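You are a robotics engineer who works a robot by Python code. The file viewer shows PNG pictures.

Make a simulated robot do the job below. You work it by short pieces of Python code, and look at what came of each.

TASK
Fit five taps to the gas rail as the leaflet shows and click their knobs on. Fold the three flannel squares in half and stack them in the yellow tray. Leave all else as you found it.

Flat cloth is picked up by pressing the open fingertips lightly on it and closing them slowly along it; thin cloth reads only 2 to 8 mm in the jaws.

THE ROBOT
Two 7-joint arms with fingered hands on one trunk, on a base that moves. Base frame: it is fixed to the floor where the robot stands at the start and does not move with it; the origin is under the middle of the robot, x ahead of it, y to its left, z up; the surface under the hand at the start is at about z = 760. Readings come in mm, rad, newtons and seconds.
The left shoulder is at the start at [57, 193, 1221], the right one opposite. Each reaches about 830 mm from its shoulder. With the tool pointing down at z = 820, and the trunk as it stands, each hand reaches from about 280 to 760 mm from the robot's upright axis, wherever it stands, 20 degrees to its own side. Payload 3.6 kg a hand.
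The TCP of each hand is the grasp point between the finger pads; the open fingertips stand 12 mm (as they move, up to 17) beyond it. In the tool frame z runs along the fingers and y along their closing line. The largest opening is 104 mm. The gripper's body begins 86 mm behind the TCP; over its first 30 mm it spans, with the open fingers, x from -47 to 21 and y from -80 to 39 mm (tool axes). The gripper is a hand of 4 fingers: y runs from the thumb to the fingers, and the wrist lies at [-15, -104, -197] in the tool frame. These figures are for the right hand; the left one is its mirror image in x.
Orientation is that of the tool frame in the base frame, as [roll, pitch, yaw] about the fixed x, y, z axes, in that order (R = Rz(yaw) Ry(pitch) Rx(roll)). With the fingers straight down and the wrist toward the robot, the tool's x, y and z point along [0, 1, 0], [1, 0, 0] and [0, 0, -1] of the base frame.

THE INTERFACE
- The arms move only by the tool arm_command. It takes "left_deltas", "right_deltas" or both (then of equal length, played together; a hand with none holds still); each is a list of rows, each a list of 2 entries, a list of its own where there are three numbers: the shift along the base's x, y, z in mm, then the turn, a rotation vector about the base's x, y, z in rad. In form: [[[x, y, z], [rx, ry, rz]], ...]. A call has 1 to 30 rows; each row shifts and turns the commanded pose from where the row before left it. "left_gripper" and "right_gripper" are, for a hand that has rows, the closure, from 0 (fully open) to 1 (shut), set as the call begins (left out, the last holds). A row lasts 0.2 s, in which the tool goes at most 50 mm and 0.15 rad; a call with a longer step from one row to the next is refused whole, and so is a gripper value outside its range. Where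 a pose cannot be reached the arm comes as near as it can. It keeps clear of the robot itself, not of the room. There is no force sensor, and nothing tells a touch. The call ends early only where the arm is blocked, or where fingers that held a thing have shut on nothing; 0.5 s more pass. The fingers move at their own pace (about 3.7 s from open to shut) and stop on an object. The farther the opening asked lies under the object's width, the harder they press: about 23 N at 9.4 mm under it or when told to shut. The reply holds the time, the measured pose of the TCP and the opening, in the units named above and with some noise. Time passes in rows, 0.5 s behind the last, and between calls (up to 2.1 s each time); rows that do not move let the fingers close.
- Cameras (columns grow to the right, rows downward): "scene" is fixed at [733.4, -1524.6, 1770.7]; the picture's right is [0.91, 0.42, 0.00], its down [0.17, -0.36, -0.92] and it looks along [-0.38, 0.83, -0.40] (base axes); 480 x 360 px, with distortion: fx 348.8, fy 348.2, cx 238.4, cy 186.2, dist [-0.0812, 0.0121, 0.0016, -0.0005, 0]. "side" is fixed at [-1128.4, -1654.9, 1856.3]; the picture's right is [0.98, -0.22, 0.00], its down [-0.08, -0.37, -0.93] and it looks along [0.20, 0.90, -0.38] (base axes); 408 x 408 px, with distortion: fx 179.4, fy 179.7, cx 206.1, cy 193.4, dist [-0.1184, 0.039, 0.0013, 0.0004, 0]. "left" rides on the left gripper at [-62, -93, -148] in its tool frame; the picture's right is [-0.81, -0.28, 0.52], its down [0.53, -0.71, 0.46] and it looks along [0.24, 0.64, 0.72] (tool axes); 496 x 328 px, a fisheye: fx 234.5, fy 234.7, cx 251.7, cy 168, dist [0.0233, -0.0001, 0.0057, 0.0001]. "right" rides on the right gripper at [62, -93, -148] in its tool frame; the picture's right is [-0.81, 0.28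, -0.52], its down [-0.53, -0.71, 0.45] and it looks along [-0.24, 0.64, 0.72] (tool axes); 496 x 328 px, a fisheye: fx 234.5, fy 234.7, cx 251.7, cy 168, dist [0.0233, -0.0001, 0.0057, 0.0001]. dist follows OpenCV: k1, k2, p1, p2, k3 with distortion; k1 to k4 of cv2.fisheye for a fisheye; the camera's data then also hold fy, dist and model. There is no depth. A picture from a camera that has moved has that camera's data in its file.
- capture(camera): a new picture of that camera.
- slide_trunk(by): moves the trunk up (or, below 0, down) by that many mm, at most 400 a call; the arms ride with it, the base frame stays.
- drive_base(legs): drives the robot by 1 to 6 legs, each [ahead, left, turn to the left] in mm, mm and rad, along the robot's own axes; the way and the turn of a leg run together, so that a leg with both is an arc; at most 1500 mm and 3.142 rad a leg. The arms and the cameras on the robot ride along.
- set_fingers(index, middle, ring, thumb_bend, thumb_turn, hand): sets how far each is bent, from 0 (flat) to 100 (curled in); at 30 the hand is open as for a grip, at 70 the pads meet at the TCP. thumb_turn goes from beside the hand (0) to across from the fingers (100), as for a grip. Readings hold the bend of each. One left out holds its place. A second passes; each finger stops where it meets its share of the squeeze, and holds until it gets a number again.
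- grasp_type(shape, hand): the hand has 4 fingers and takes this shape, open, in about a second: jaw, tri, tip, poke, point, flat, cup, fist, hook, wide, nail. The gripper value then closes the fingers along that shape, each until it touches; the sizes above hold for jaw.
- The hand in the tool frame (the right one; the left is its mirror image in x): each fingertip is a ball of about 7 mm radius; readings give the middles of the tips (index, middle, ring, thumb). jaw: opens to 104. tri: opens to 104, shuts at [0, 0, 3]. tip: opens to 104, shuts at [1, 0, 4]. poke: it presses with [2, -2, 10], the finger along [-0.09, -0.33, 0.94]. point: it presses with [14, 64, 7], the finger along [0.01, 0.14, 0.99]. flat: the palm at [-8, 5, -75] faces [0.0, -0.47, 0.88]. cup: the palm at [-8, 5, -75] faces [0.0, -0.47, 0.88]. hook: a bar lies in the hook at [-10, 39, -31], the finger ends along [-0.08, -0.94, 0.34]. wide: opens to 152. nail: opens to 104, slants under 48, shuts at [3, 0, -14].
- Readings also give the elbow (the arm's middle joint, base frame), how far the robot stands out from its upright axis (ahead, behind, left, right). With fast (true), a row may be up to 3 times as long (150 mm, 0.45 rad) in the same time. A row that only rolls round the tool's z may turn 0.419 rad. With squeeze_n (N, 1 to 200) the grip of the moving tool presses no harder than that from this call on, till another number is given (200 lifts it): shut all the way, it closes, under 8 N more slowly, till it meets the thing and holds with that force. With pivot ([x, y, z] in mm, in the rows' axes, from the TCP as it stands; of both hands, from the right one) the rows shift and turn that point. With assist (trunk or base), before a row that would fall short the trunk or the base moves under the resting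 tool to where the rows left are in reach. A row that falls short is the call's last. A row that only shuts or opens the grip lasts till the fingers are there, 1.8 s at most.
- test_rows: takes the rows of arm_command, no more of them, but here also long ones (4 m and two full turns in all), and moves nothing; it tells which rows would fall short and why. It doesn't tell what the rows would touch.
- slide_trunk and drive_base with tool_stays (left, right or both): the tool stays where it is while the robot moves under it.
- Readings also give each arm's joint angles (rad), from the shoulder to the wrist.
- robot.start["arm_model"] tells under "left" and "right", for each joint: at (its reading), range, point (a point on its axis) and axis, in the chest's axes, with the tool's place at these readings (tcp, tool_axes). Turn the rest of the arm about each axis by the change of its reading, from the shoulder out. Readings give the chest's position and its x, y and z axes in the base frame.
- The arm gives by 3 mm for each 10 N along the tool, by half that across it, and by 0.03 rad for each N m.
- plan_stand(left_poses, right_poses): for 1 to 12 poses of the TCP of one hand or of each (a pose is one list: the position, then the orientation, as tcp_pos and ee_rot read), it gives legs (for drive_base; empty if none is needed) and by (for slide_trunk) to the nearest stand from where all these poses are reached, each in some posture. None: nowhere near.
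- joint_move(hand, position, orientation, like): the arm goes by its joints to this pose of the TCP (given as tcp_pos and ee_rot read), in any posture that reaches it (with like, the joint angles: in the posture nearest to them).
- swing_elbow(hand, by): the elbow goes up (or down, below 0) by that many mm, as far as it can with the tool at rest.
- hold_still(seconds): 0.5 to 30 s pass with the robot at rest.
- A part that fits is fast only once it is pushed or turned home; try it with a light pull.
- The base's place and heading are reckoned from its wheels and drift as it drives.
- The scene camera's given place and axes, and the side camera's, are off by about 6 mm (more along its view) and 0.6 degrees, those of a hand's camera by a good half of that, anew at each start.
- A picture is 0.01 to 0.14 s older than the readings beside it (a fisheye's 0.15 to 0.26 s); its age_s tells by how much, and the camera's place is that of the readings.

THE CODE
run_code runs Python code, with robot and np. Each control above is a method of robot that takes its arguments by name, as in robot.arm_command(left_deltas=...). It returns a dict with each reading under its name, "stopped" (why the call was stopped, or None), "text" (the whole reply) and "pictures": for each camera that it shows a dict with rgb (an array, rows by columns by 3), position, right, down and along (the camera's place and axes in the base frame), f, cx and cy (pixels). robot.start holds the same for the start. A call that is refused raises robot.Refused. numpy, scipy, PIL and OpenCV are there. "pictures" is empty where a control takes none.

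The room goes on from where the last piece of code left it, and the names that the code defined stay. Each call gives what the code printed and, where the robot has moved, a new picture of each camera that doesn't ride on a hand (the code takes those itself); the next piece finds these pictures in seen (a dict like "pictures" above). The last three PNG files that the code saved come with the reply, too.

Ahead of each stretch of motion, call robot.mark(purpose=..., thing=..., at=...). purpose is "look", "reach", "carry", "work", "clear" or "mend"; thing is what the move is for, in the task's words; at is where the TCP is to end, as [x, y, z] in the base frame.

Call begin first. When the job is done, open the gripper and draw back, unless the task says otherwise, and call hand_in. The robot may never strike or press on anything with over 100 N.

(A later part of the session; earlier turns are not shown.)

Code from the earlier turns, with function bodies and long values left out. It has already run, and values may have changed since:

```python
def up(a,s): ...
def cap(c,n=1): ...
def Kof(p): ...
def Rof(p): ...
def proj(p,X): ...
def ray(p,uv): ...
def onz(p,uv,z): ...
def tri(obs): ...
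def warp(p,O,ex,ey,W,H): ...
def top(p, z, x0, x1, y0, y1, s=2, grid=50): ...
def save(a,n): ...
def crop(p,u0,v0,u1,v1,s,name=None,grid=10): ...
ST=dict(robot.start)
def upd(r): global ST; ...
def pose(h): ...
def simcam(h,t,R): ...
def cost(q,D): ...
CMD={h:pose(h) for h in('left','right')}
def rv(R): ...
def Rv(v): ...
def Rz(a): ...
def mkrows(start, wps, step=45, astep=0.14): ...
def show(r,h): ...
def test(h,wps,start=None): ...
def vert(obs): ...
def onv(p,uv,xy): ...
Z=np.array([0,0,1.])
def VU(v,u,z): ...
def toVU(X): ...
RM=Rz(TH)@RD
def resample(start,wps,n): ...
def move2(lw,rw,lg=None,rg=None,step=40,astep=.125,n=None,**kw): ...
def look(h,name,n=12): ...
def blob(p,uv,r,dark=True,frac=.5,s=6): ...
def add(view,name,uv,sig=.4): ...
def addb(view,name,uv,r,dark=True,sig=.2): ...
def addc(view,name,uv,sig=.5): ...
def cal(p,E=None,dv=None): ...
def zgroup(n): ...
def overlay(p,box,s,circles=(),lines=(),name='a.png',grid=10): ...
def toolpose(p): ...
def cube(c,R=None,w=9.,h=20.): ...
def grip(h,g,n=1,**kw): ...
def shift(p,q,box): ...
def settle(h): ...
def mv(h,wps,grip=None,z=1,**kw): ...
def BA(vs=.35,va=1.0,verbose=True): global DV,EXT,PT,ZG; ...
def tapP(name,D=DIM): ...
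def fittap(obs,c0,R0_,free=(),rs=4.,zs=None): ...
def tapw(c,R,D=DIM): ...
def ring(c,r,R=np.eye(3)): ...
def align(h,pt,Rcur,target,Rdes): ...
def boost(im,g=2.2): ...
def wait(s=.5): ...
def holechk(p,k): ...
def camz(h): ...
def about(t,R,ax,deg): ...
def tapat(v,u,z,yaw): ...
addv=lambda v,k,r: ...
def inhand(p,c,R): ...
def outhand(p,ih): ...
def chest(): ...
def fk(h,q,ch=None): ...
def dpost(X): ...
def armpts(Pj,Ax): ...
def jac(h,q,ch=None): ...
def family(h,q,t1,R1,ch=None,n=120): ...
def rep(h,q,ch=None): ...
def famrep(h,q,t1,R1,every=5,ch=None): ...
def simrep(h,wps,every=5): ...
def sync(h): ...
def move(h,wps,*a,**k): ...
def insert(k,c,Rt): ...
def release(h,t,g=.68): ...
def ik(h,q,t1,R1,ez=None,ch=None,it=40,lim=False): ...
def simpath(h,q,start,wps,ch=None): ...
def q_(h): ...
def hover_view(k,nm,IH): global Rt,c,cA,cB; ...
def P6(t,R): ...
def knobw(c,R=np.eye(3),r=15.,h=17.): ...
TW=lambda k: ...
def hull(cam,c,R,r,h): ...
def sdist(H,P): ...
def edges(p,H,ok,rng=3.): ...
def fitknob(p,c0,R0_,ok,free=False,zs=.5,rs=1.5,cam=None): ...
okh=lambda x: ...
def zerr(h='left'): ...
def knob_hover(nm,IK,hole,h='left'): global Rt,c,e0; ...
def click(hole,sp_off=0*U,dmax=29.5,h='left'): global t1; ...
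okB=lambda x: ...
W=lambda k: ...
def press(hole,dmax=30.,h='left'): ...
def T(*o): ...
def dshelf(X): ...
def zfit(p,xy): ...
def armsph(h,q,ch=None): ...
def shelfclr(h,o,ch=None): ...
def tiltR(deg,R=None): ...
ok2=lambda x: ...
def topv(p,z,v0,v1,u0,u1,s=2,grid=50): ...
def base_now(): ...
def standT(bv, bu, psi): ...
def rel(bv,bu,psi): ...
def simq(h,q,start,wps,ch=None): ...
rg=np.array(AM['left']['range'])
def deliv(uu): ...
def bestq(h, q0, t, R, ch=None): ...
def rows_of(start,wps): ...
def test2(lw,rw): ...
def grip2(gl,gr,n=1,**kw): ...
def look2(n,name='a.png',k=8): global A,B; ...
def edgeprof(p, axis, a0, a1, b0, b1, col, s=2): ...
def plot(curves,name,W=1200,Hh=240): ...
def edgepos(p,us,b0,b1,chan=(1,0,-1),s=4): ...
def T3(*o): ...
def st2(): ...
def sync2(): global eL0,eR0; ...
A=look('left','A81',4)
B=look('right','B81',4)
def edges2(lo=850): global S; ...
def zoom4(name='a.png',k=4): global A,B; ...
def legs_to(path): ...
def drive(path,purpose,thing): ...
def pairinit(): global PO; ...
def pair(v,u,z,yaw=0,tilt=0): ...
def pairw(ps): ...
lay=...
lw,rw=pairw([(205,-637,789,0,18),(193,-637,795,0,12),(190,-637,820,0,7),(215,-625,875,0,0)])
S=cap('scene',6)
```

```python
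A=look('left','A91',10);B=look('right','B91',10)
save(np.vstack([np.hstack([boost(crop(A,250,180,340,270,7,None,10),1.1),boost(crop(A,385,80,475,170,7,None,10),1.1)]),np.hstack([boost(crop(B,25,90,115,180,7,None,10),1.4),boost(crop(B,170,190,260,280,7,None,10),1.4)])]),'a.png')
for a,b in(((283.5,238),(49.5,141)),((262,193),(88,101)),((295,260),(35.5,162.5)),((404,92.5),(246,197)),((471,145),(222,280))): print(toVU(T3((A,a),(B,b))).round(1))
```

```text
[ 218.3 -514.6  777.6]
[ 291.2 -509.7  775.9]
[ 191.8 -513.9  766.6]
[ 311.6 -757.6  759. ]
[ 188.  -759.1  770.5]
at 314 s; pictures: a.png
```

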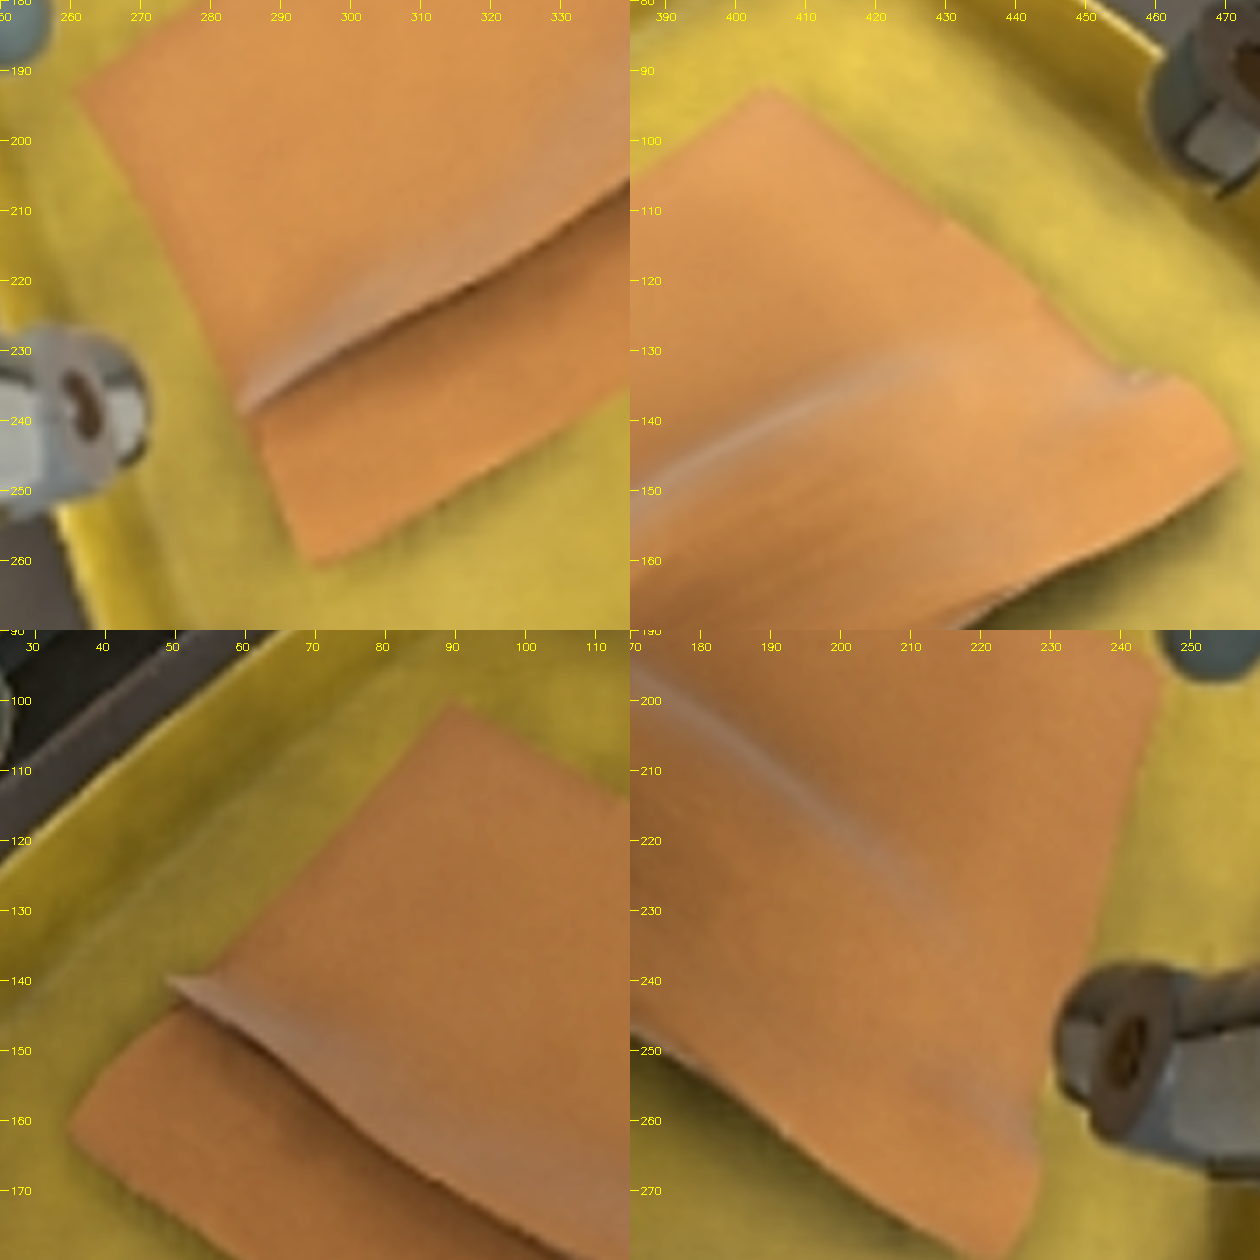

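```python
RG=Rz(1.2)@RM
for bv,bu,psi in((-115,-222,-31),(-110,-215,-33),(-100,-220,-35),(-120,-222,-28)):
    f=rel(bv,bu,psi);out=[]
    for h,uu,ud in(('left',-178,-539),('right',-374,-735)):
        w=[f(*x) for x in [(VU(400,(uu+ud)/2,870),RG),(VU(483,uu,800),RG),(VU(483,uu,771),RG),(VU(470,uu,900),RG),(VU(335,ud,885),tiltR(22)),(VU(219,ud,790),tiltR(22)),(VU(192,ud,800),tiltR(12))]]
        o,e=simq(h,q_(h),CMD[h],w);print(bv,bu,psi,h,e.max().round(1),np.minimum(o-rg[:,0],rg[:,1]-o).min(0).round(2));out.append(w)
    print(test2(*out)[:60])
```

```text
-115 -222 -31 left 0.0 [1.58 0.21 0.91 0.43 2.26 0.05 1.02]
-115 -222 -31 right 0.0 [1.57 0.04 1.49 0.38 1.2  0.84 2.23]
every row is in reach
left fingertips at the last pose, as n
-110 -215 -33 left 0.0 [1.58 0.21 0.93 0.4  2.27 0.05 1.01]
-110 -215 -33 right 0.2 [1.41 0.03 1.12 0.34 0.91 0.93 2.05]
every row is in reach
left fingertips at the last pose, as n
-100 -220 -35 left 0.0 [1.6  0.25 0.94 0.33 2.27 0.03 1.  ]
-100 -220 -35 right 0.0 [1.47 0.03 1.26 0.42 1.   0.91 2.11]
every row is in reach
left fingertips at the last pose, as n
-120 -222 -28 left 0.0 [1.57 0.16 0.89 0.48 2.26 0.06 1.03]
-120 -222 -28 right 0.0 [1.58 0.13 1.51 0.49 1.15 0.83 2.22]
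every row is in reach
left fingertips at the last pose, as n
at 314 s; pictures: scene, side
```

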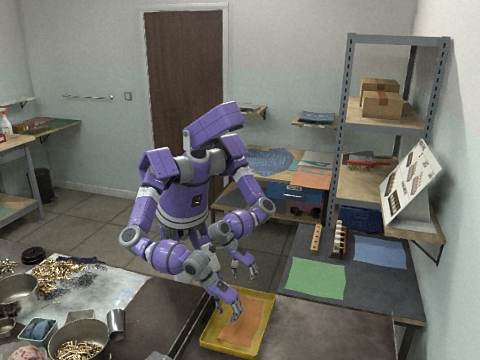

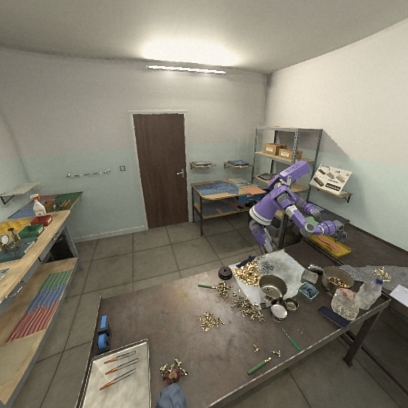

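```python
drive([(-120,-222,-28)],'reach','green flannel square')
gL,gR=VU(481,-178,772),VU(485,-374,772);RG2=tiltR(.5,RG)
robot.mark(purpose='reach',thing='green flannel square',at=list(gR))
lw=[(VU(400,-330,862),RG2),(gL+VU(-15,-25,55),RG2),(gL+30*Z,RG2)];rw=[(VU(395,-526,862),RG2),(gR+VU(-15,-25,55),RG2),(gR+30*Z,RG2)]
r=move2(lw,rw,lg=0.,rg=0.,n=13);wait();st2()
look2(92,k=4)
S=cap('scene',6);S['h']='scene'
save(np.hstack([topv(p,762,330,640,-430,-110,1.8) for p in (A,B)]),'c.png')
```

```text
[[29.05, 0.34, 0.13]]
None 315.2
base [-118.  -219.9    0. ] -28.2 L [ 277.  -494.3  874.5] R [ 302.6 -687.6  875.3] 36.4 35.4
left t=318.8 stopped: None tcp [ 498.8 -115.1  802.6] err [-0.72  1.21  0.6 ] rot err [ 0.01  0.01 -0.02] grip 103.7
right t=318.8 stopped: None tcp [ 527.1 -310.4  802.3] err [-0.95 -0.14  0.3 ] rot err [ 0.11  0.14 -0.19] grip 99.0
left z 801.52 err [-0.48  0.95 -0.48] tilt 0.54 103.7 [[-6.2, 58.4, 3.7], [11.3, 58.8, 3.7], [27.7, 60.2, 0.5], [0.1, -59.2, 2.4]]
right z 802.05 err [-1.11 -0.2   0.05] tilt 0.50 99.0 [[5.5, 58.0, 2.6], [-10.7, 58.9, 4.1], [-28.1, 59.2, 0.7], [-0.3, -60.3, 1.7]]
at 319 s; pictures: scene, side, a.png, c.png
```

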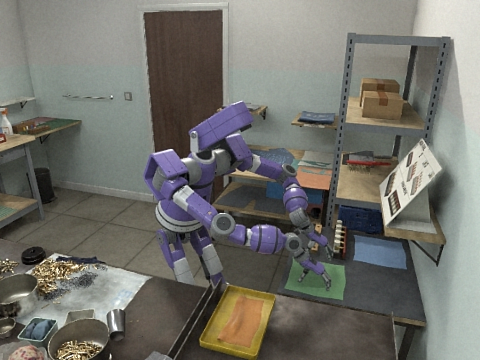

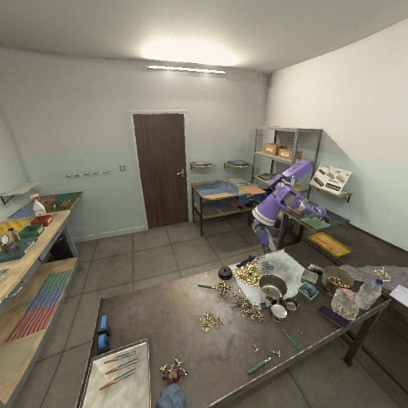

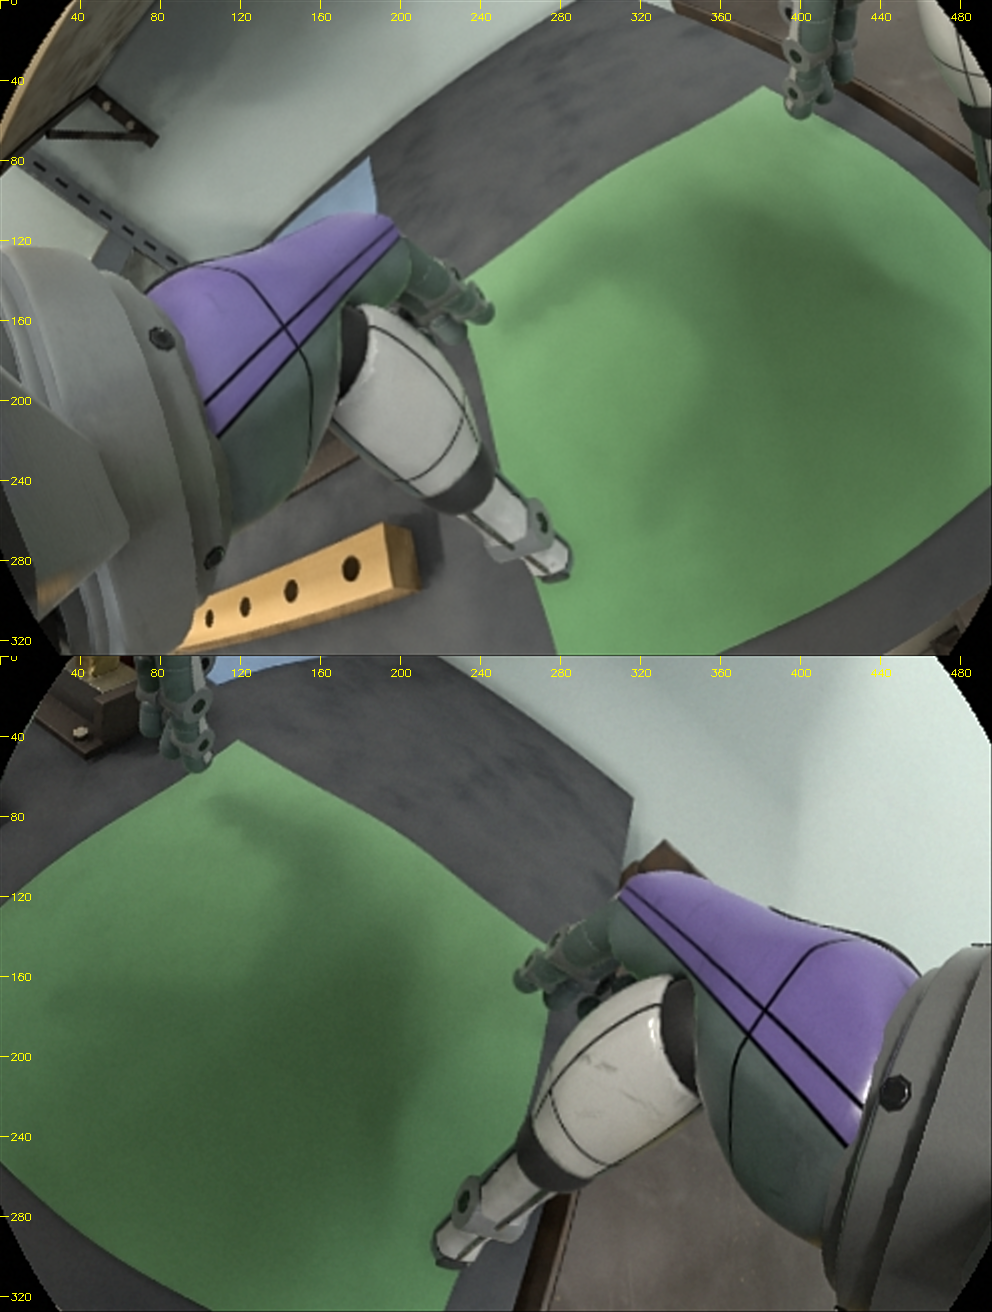

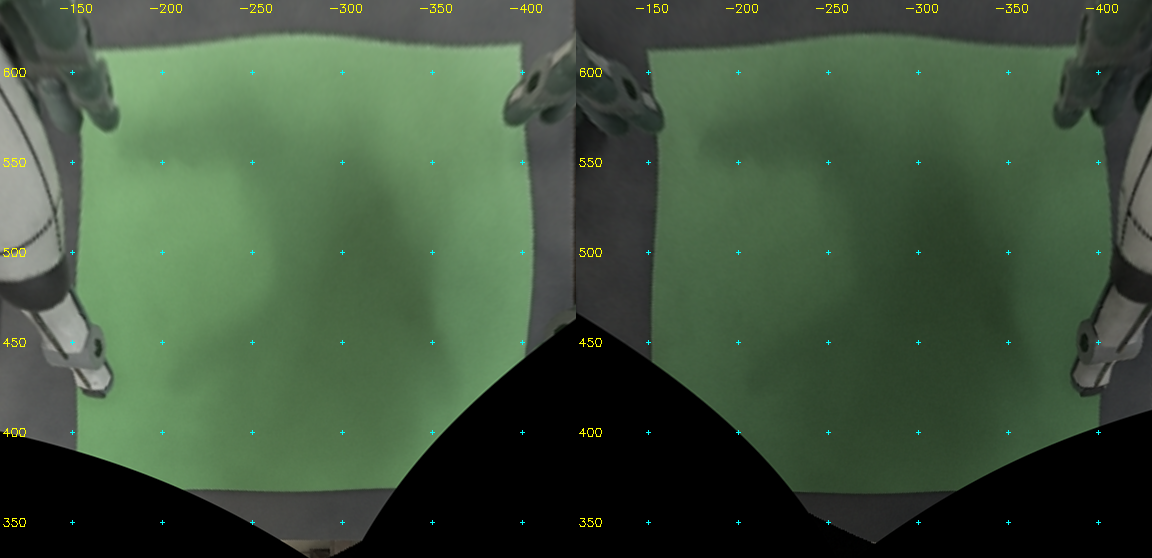

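```python
eL0=toVU(toolpose(A)[0]-CMD['left'][0]);eR0=toVU(toolpose(B)[0]-CMD['right'][0])
RG=Rz(.7)@RM;RG2=tiltR(.6,RG)
gL,gR=VU(*(np.array([488,-180,770.9])-eL0)),VU(*(np.array([490,-376,770.9])-eR0))
robot.mark(purpose='reach',thing='green flannel square',at=list(gR))
r=move2([(gL+8*Z,RG2)],[(gR+8*Z,RG2)],n=2) if False else None
a=rows_of(CMD['left'],[(gL+16*Z,RG2),(gL+6*Z,RG2),(gL+2*Z,RG2),(gL,RG2)]);b=rows_of(CMD['right'],[(gR+16*Z,RG2),(gR+6*Z,RG2),(gR+2*Z,RG2),(gR,RG2)])
r=upd(robot.arm_command(left_deltas=a,right_deltas=b));CMD['left']=(gL,RG2);CMD['right']=(gR,RG2);print(r['stopped']);st2()
robot.mark(purpose='work',thing='green flannel square',at=list(gR))
grip2(1.,1.,squeeze_n=7);st2()
look2(93,k=2);zoom4('b.png',2)
save(np.hstack([topv(p,762,330,640,-430,-110,1.8) for p in (A,B)]),'c.png')
```

```text
None
left z 771.72 err [-0.09 -0.69  0.82] tilt 0.59 103.7 [[-6.2, 58.4, 3.7], [11.3, 58.8, 3.7], [27.7, 60.2, 0.5], [0.1, -59.2, 2.4]]
right z 771.74 err [0.88 0.43 0.84] tilt 0.61 99.0 [[5.5, 58.0, 2.6], [-10.7, 58.9, 4.1], [-28.1, 59.2, 0.7], [-0.3, -60.3, 1.7]]
left t=325.7 stopped: None tcp [ 506.7 -117.9  773.7] err [-0.6   0.4   2.32] rot err [-0.09 -0.14 -0.1 ] grip 0.0
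right t=325.7 stopped: None tcp [ 533.1 -311.7  772. ] err [-1.24 -0.42  1.15] rot err [ 0.09  0.24 -0.1 ] grip 73.6
[[-7.5, 0.0, 2.5], [10.7, 7.1, 4.9], [26.9, 0.1, -0.4], [1.0, -7.3, 3.0]] [[5.5, 50.0, 4.9], [-11.5, 15.1, 4.1], [-27.6, 30.3, -0.2], [0.8, -49.5, 4.2]]
left z 773.26 err [ 0.18 -1.1   2.36] tilt 0.66 0.0 [[-7.5, 0.0, 2.5], [10.7, 7.1, 4.9], [26.9, 0.1, -0.4], [1.0, -7.3, 3.0]]
right z 772.01 err [-0.17  0.27  1.11] tilt 0.39 73.6 [[5.5, 50.0, 4.9], [-11.5, 15.1, 4.1], [-27.6, 30.3, -0.2], [0.8, -49.5, 4.2]]
at 326 s; pictures: scene, side, a.png, b.png, c.png
```

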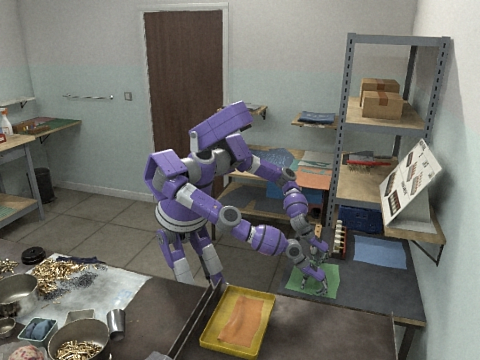

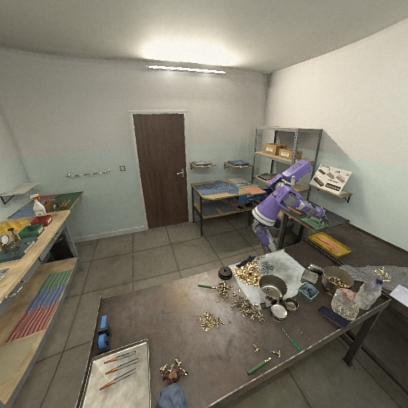

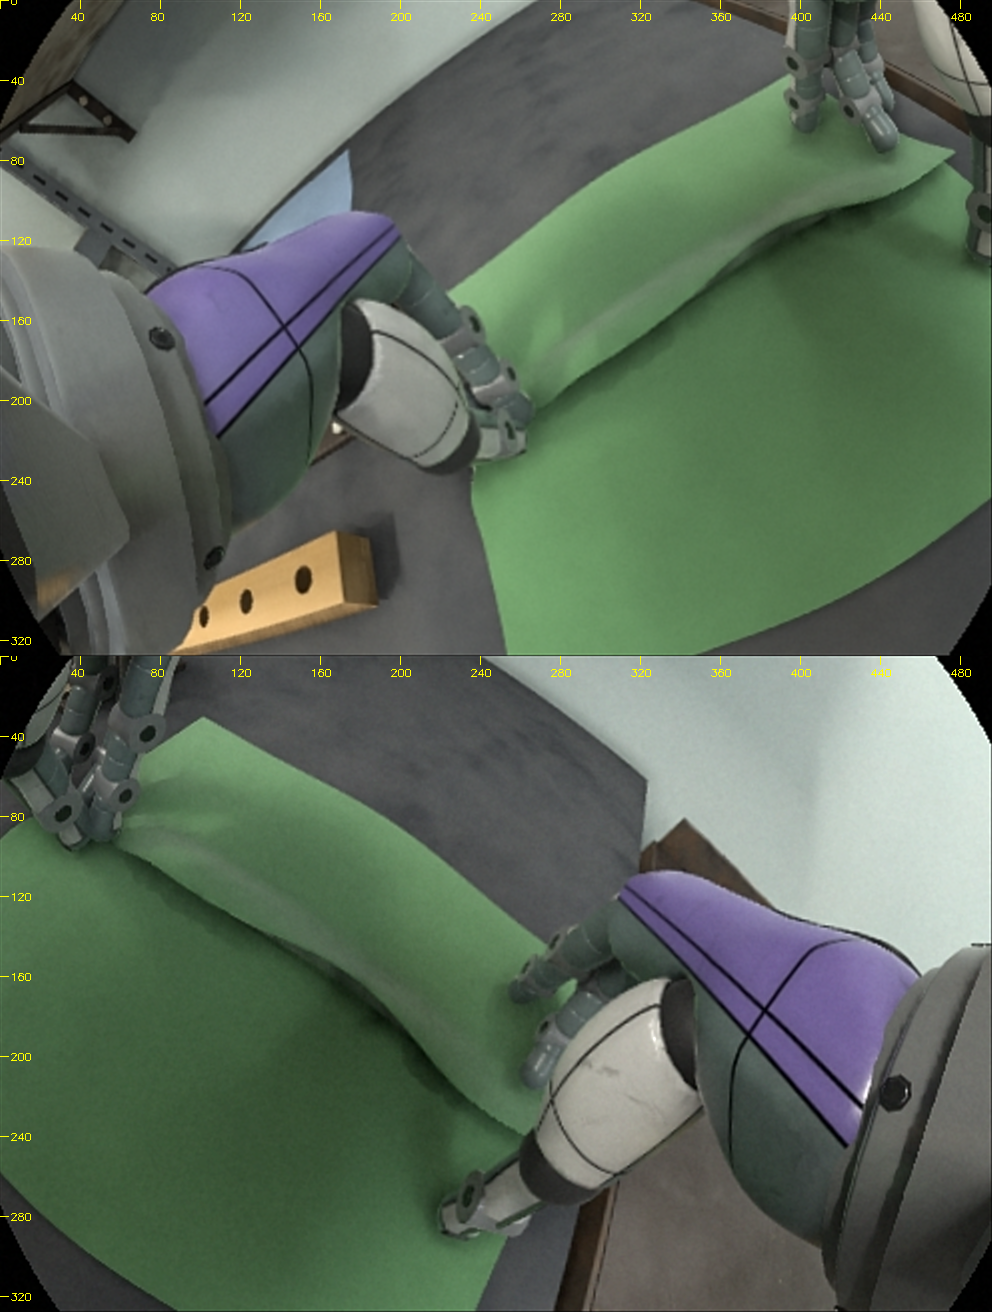

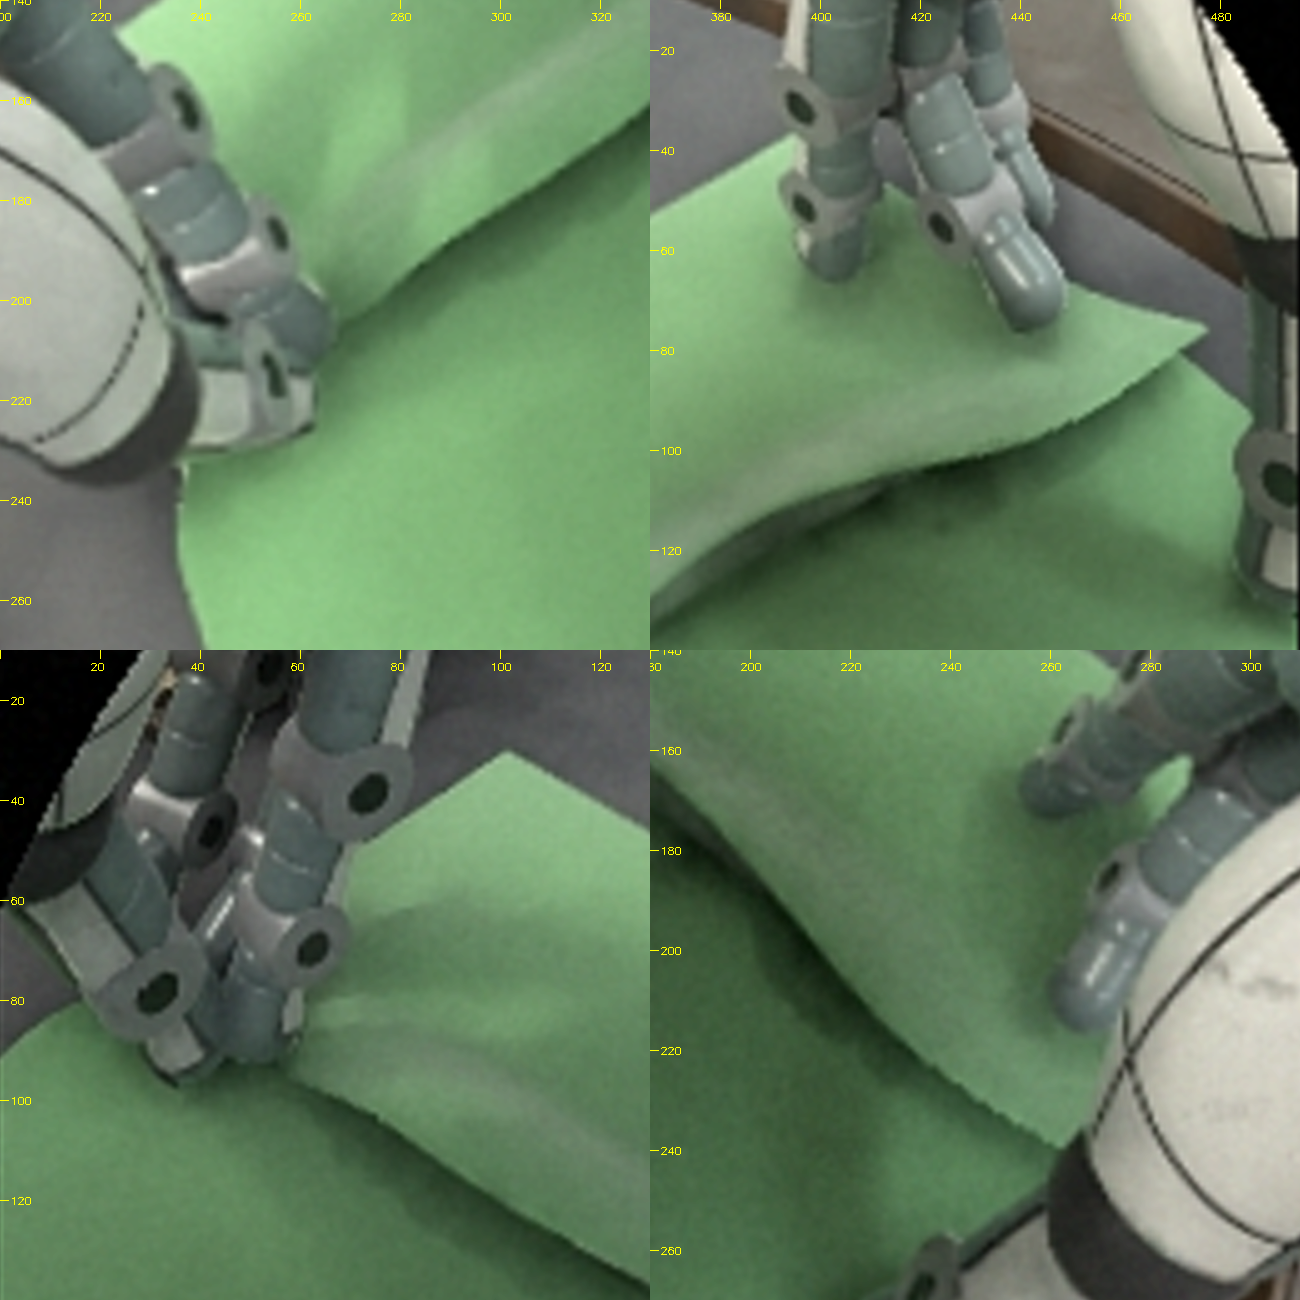

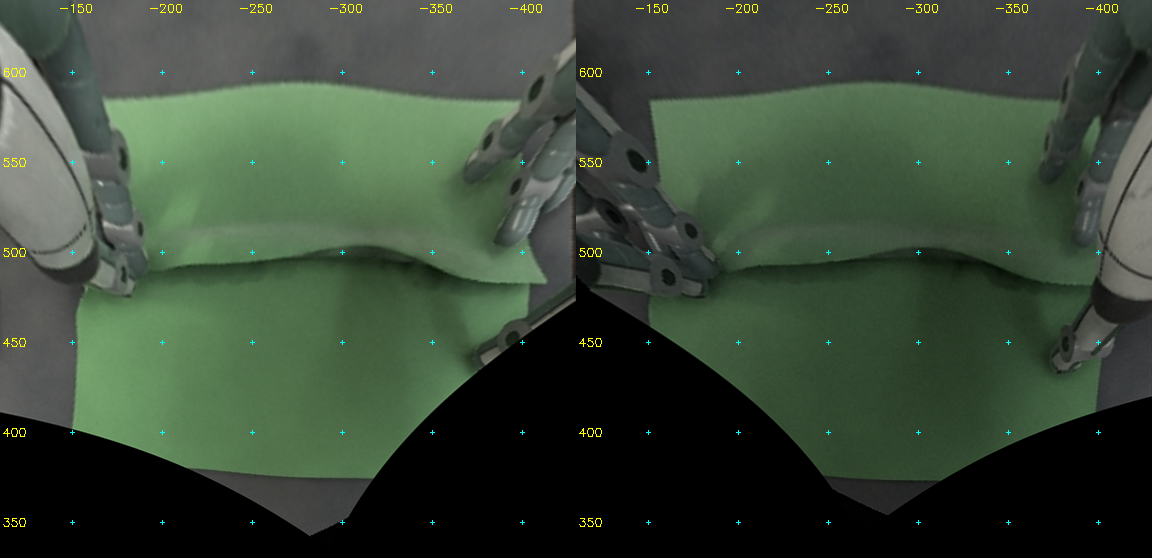

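```python
robot.mark(purpose='mend',thing='green flannel square',at=list(gR+16*Z))
r=move2([(gL+16*Z,None)],[(gR+16*Z,None)],n=2)
grip2(.2,.2,squeeze_n=20);wait();st2()
look2(94,k=2);zoom4('b.png',2)
S=cap('scene',6);S['h']='scene'
save(np.hstack([topv(p,762,330,640,-430,-110,1.4) for p in (A,B,S)]),'c.png')
```

```text
left t=326.8 stopped: None tcp [ 506.8 -116.4  788. ] err [-0.5   1.9   0.62] rot err [ 0.01 -0.01  0.02] grip 0.0
right t=326.8 stopped: None tcp [ 533.9 -312.4  786.9] err [-0.44 -1.12  0.05] rot err [ 0.02 -0.12 -0.1 ] grip 64.3
left t=328.0 stopped: None tcp [ 506.8 -116.8  788. ] err [-0.5   1.5   0.62] rot err [ 0.01 -0.01  0.02] grip 81.1
right t=328.0 stopped: None tcp [ 533.9 -312.1  786.9] err [-0.44 -0.82  0.05] rot err [ 0.14 -0.1  -0.1 ] grip 83.4
[[-5.6, 49.2, 4.2], [10.3, 49.4, 4.2], [26.8, 49.9, -0.1], [0.5, -50.5, 3.1]] [[6.1, 48.3, 3.9], [-10.9, 49.2, 3.7], [-28.5, 48.9, -0.6], [-0.9, -50.5, 3.6]]
left z 787.41 err [0.48 0.07 0.51] tilt 0.54 81.5 [[-4.9, 48.4, 4.2], [10.3, 49.4, 4.2], [26.8, 49.9, -0.1], [0.5, -50.5, 3.1]]
right z 786.97 err [ 0.72 -0.27  0.07] tilt 0.70 83.4 [[6.1, 48.3, 3.9], [-10.9, 49.2, 3.7], [-28.5, 48.9, -0.6], [-0.9, -50.5, 3.6]]
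at 329 s; pictures: scene, side, a.png, b.png, c.png
```

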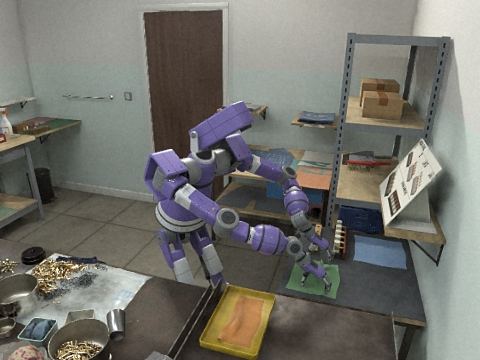

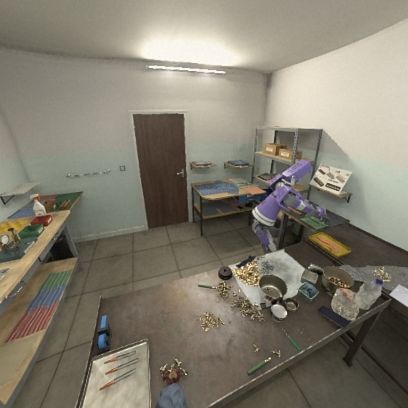

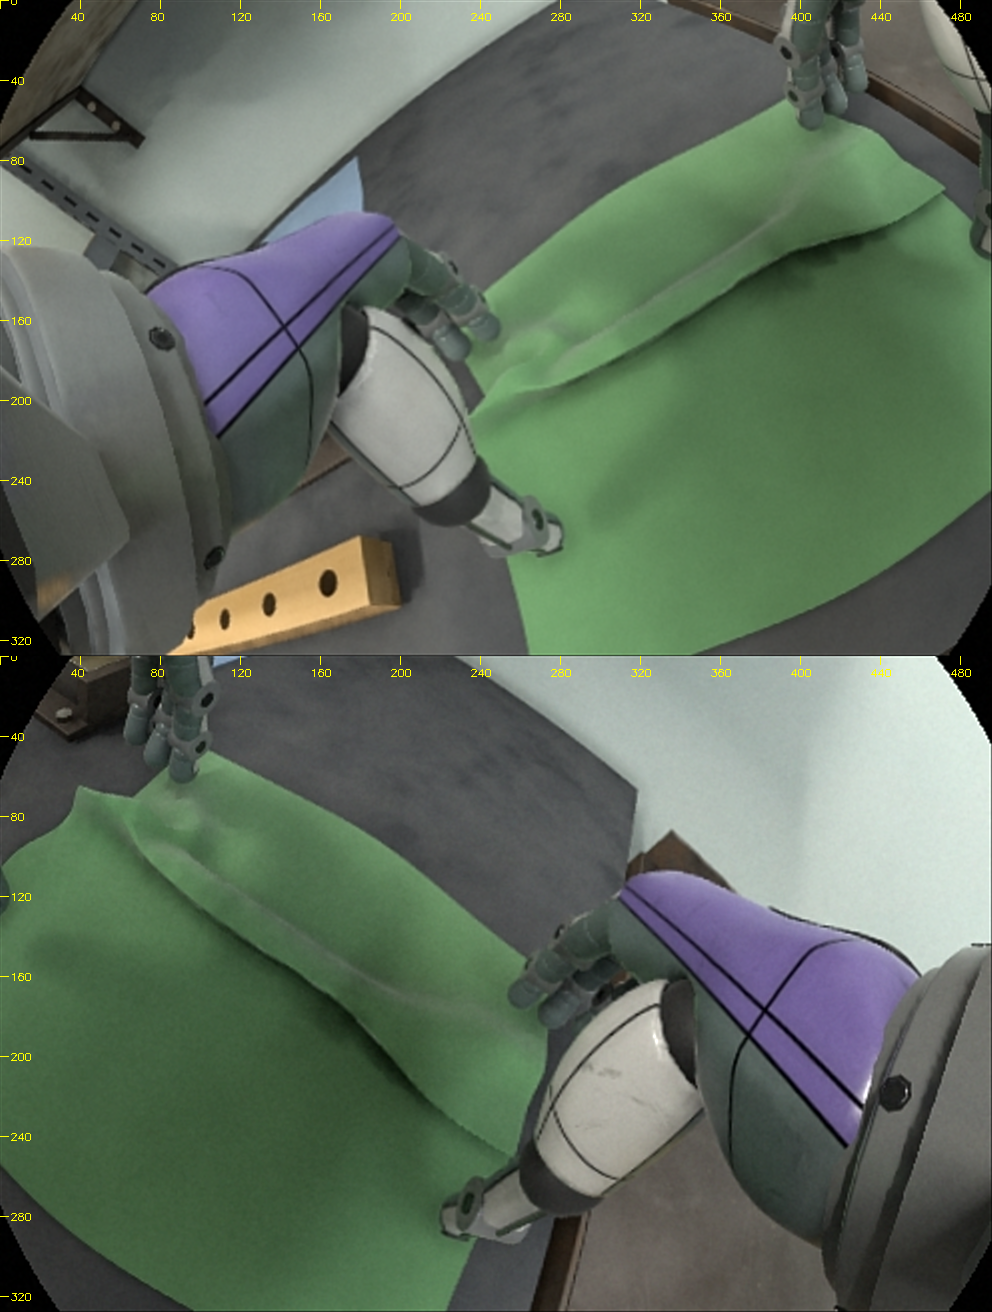

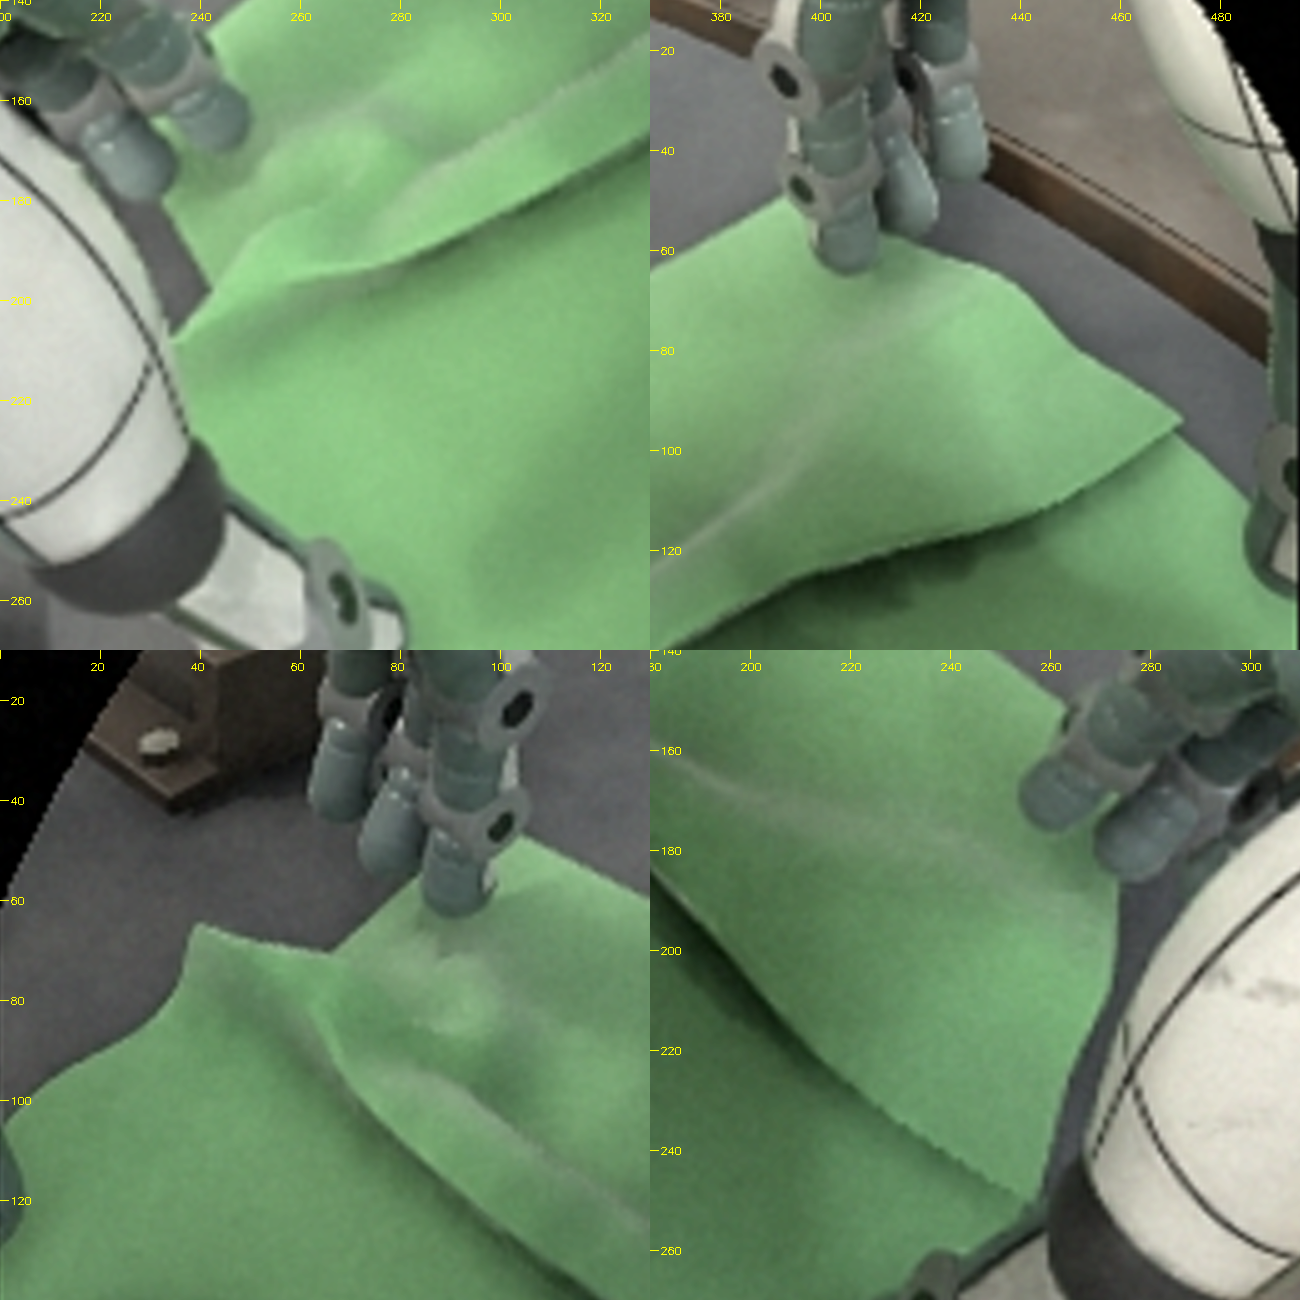

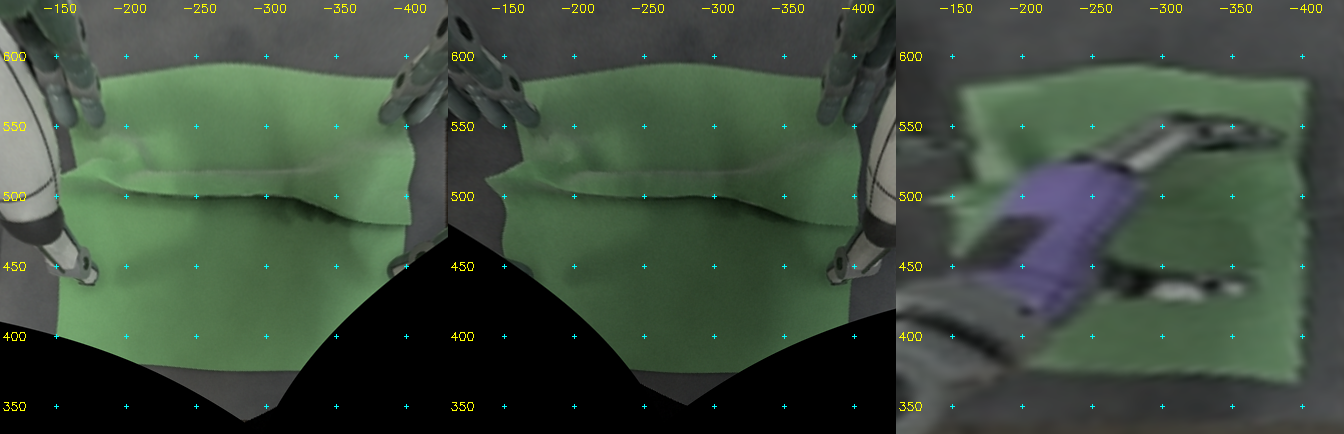

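```python
print('lip',toVU(T3((A,(472.5,93.7)),(B,(257,251)))),'crest',toVU(T3((A,(233,210)),(B,(39.5,64.5)))))
RG2=tiltR(1.0,RG)
gL,gR=VU(*(np.array([483,-182,771.1])-eL0)),VU(*(np.array([478,-375,771.1])-eR0))
robot.mark(purpose='work',thing='green flannel square',at=list(gR))
def rows2(lw,rw,**kw):
    r=upd(robot.arm_command(left_deltas=rows_of(CMD['left'],lw),right_deltas=rows_of(CMD['right'],rw),**kw));CMD['left']=(lw[-1][0],lw[-1][1]);CMD['right']=(rw[-1][0],rw[-1][1]);print('stopped',r['stopped'],r['time']);return r
zs=(17,16,14,10,6,2,0)
rows2([(gL+z*Z,RG2) for z in zs],[(gR+z*Z,RG2) for z in zs],left_gripper=.41,right_gripper=.24);st2()
print(ST['left_bend'],ST['right_bend'])
r=upd(robot.set_fingers(thumb_bend=58,hand='right'));print(r['stopped'],r['time']);st2();print(ST['right_bend'])
look2(95,k=2);zoom4('b.png',2)
S=cap('scene',6);S['h']='scene'
save(np.hstack([topv(p,762,330,640,-430,-110,1.4) for p in (A,B,S)]),'c.png')
```

```text
lip [ 479.27 -402.86  762.29] crest [ 494.14 -166.09  789.81]
stopped None 330.2
left z 772.18 err [ 0.22 -0.68  1.08] tilt 1.03 60.6 [[-6.2, 36.5, 5.1], [10.9, 38.7, 4.1], [26.7, 39.3, -0.4], [-0.3, -38.5, 3.1]]
right z 772.37 err [1.19 0.09 1.27] tilt 0.83 80.6 [[5.9, 46.4, 4.6], [-10.9, 46.2, 4.1], [-28.6, 47.5, -0.2], [-0.3, -47.3, 2.4]]
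[47.0, 46.0, 46.0, 47.0, 100.0] [40.0, 40.0, 40.0, 39.0, 99.0]
None 331.5
left z 772.17 err [-0.4  -0.45  1.07] tilt 0.94 60.1 [[-6.2, 36.5, 5.1], [10.5, 37.6, 4.3], [26.7, 39.3, -0.4], [-0.3, -37.6, 2.6]]
right z 773.09 err [-0.34  0.13  1.99] tilt 0.44 64.1 [[5.9, 46.4, 4.6], [-10.9, 46.2, 4.1], [-28.6, 47.5, -0.2], [2.3, -33.1, 3.9]]
[40.0, 40.0, 40.0, 45.0, 99.0]
at 331 s; pictures: scene, side, a.png, b.png, c.png
```

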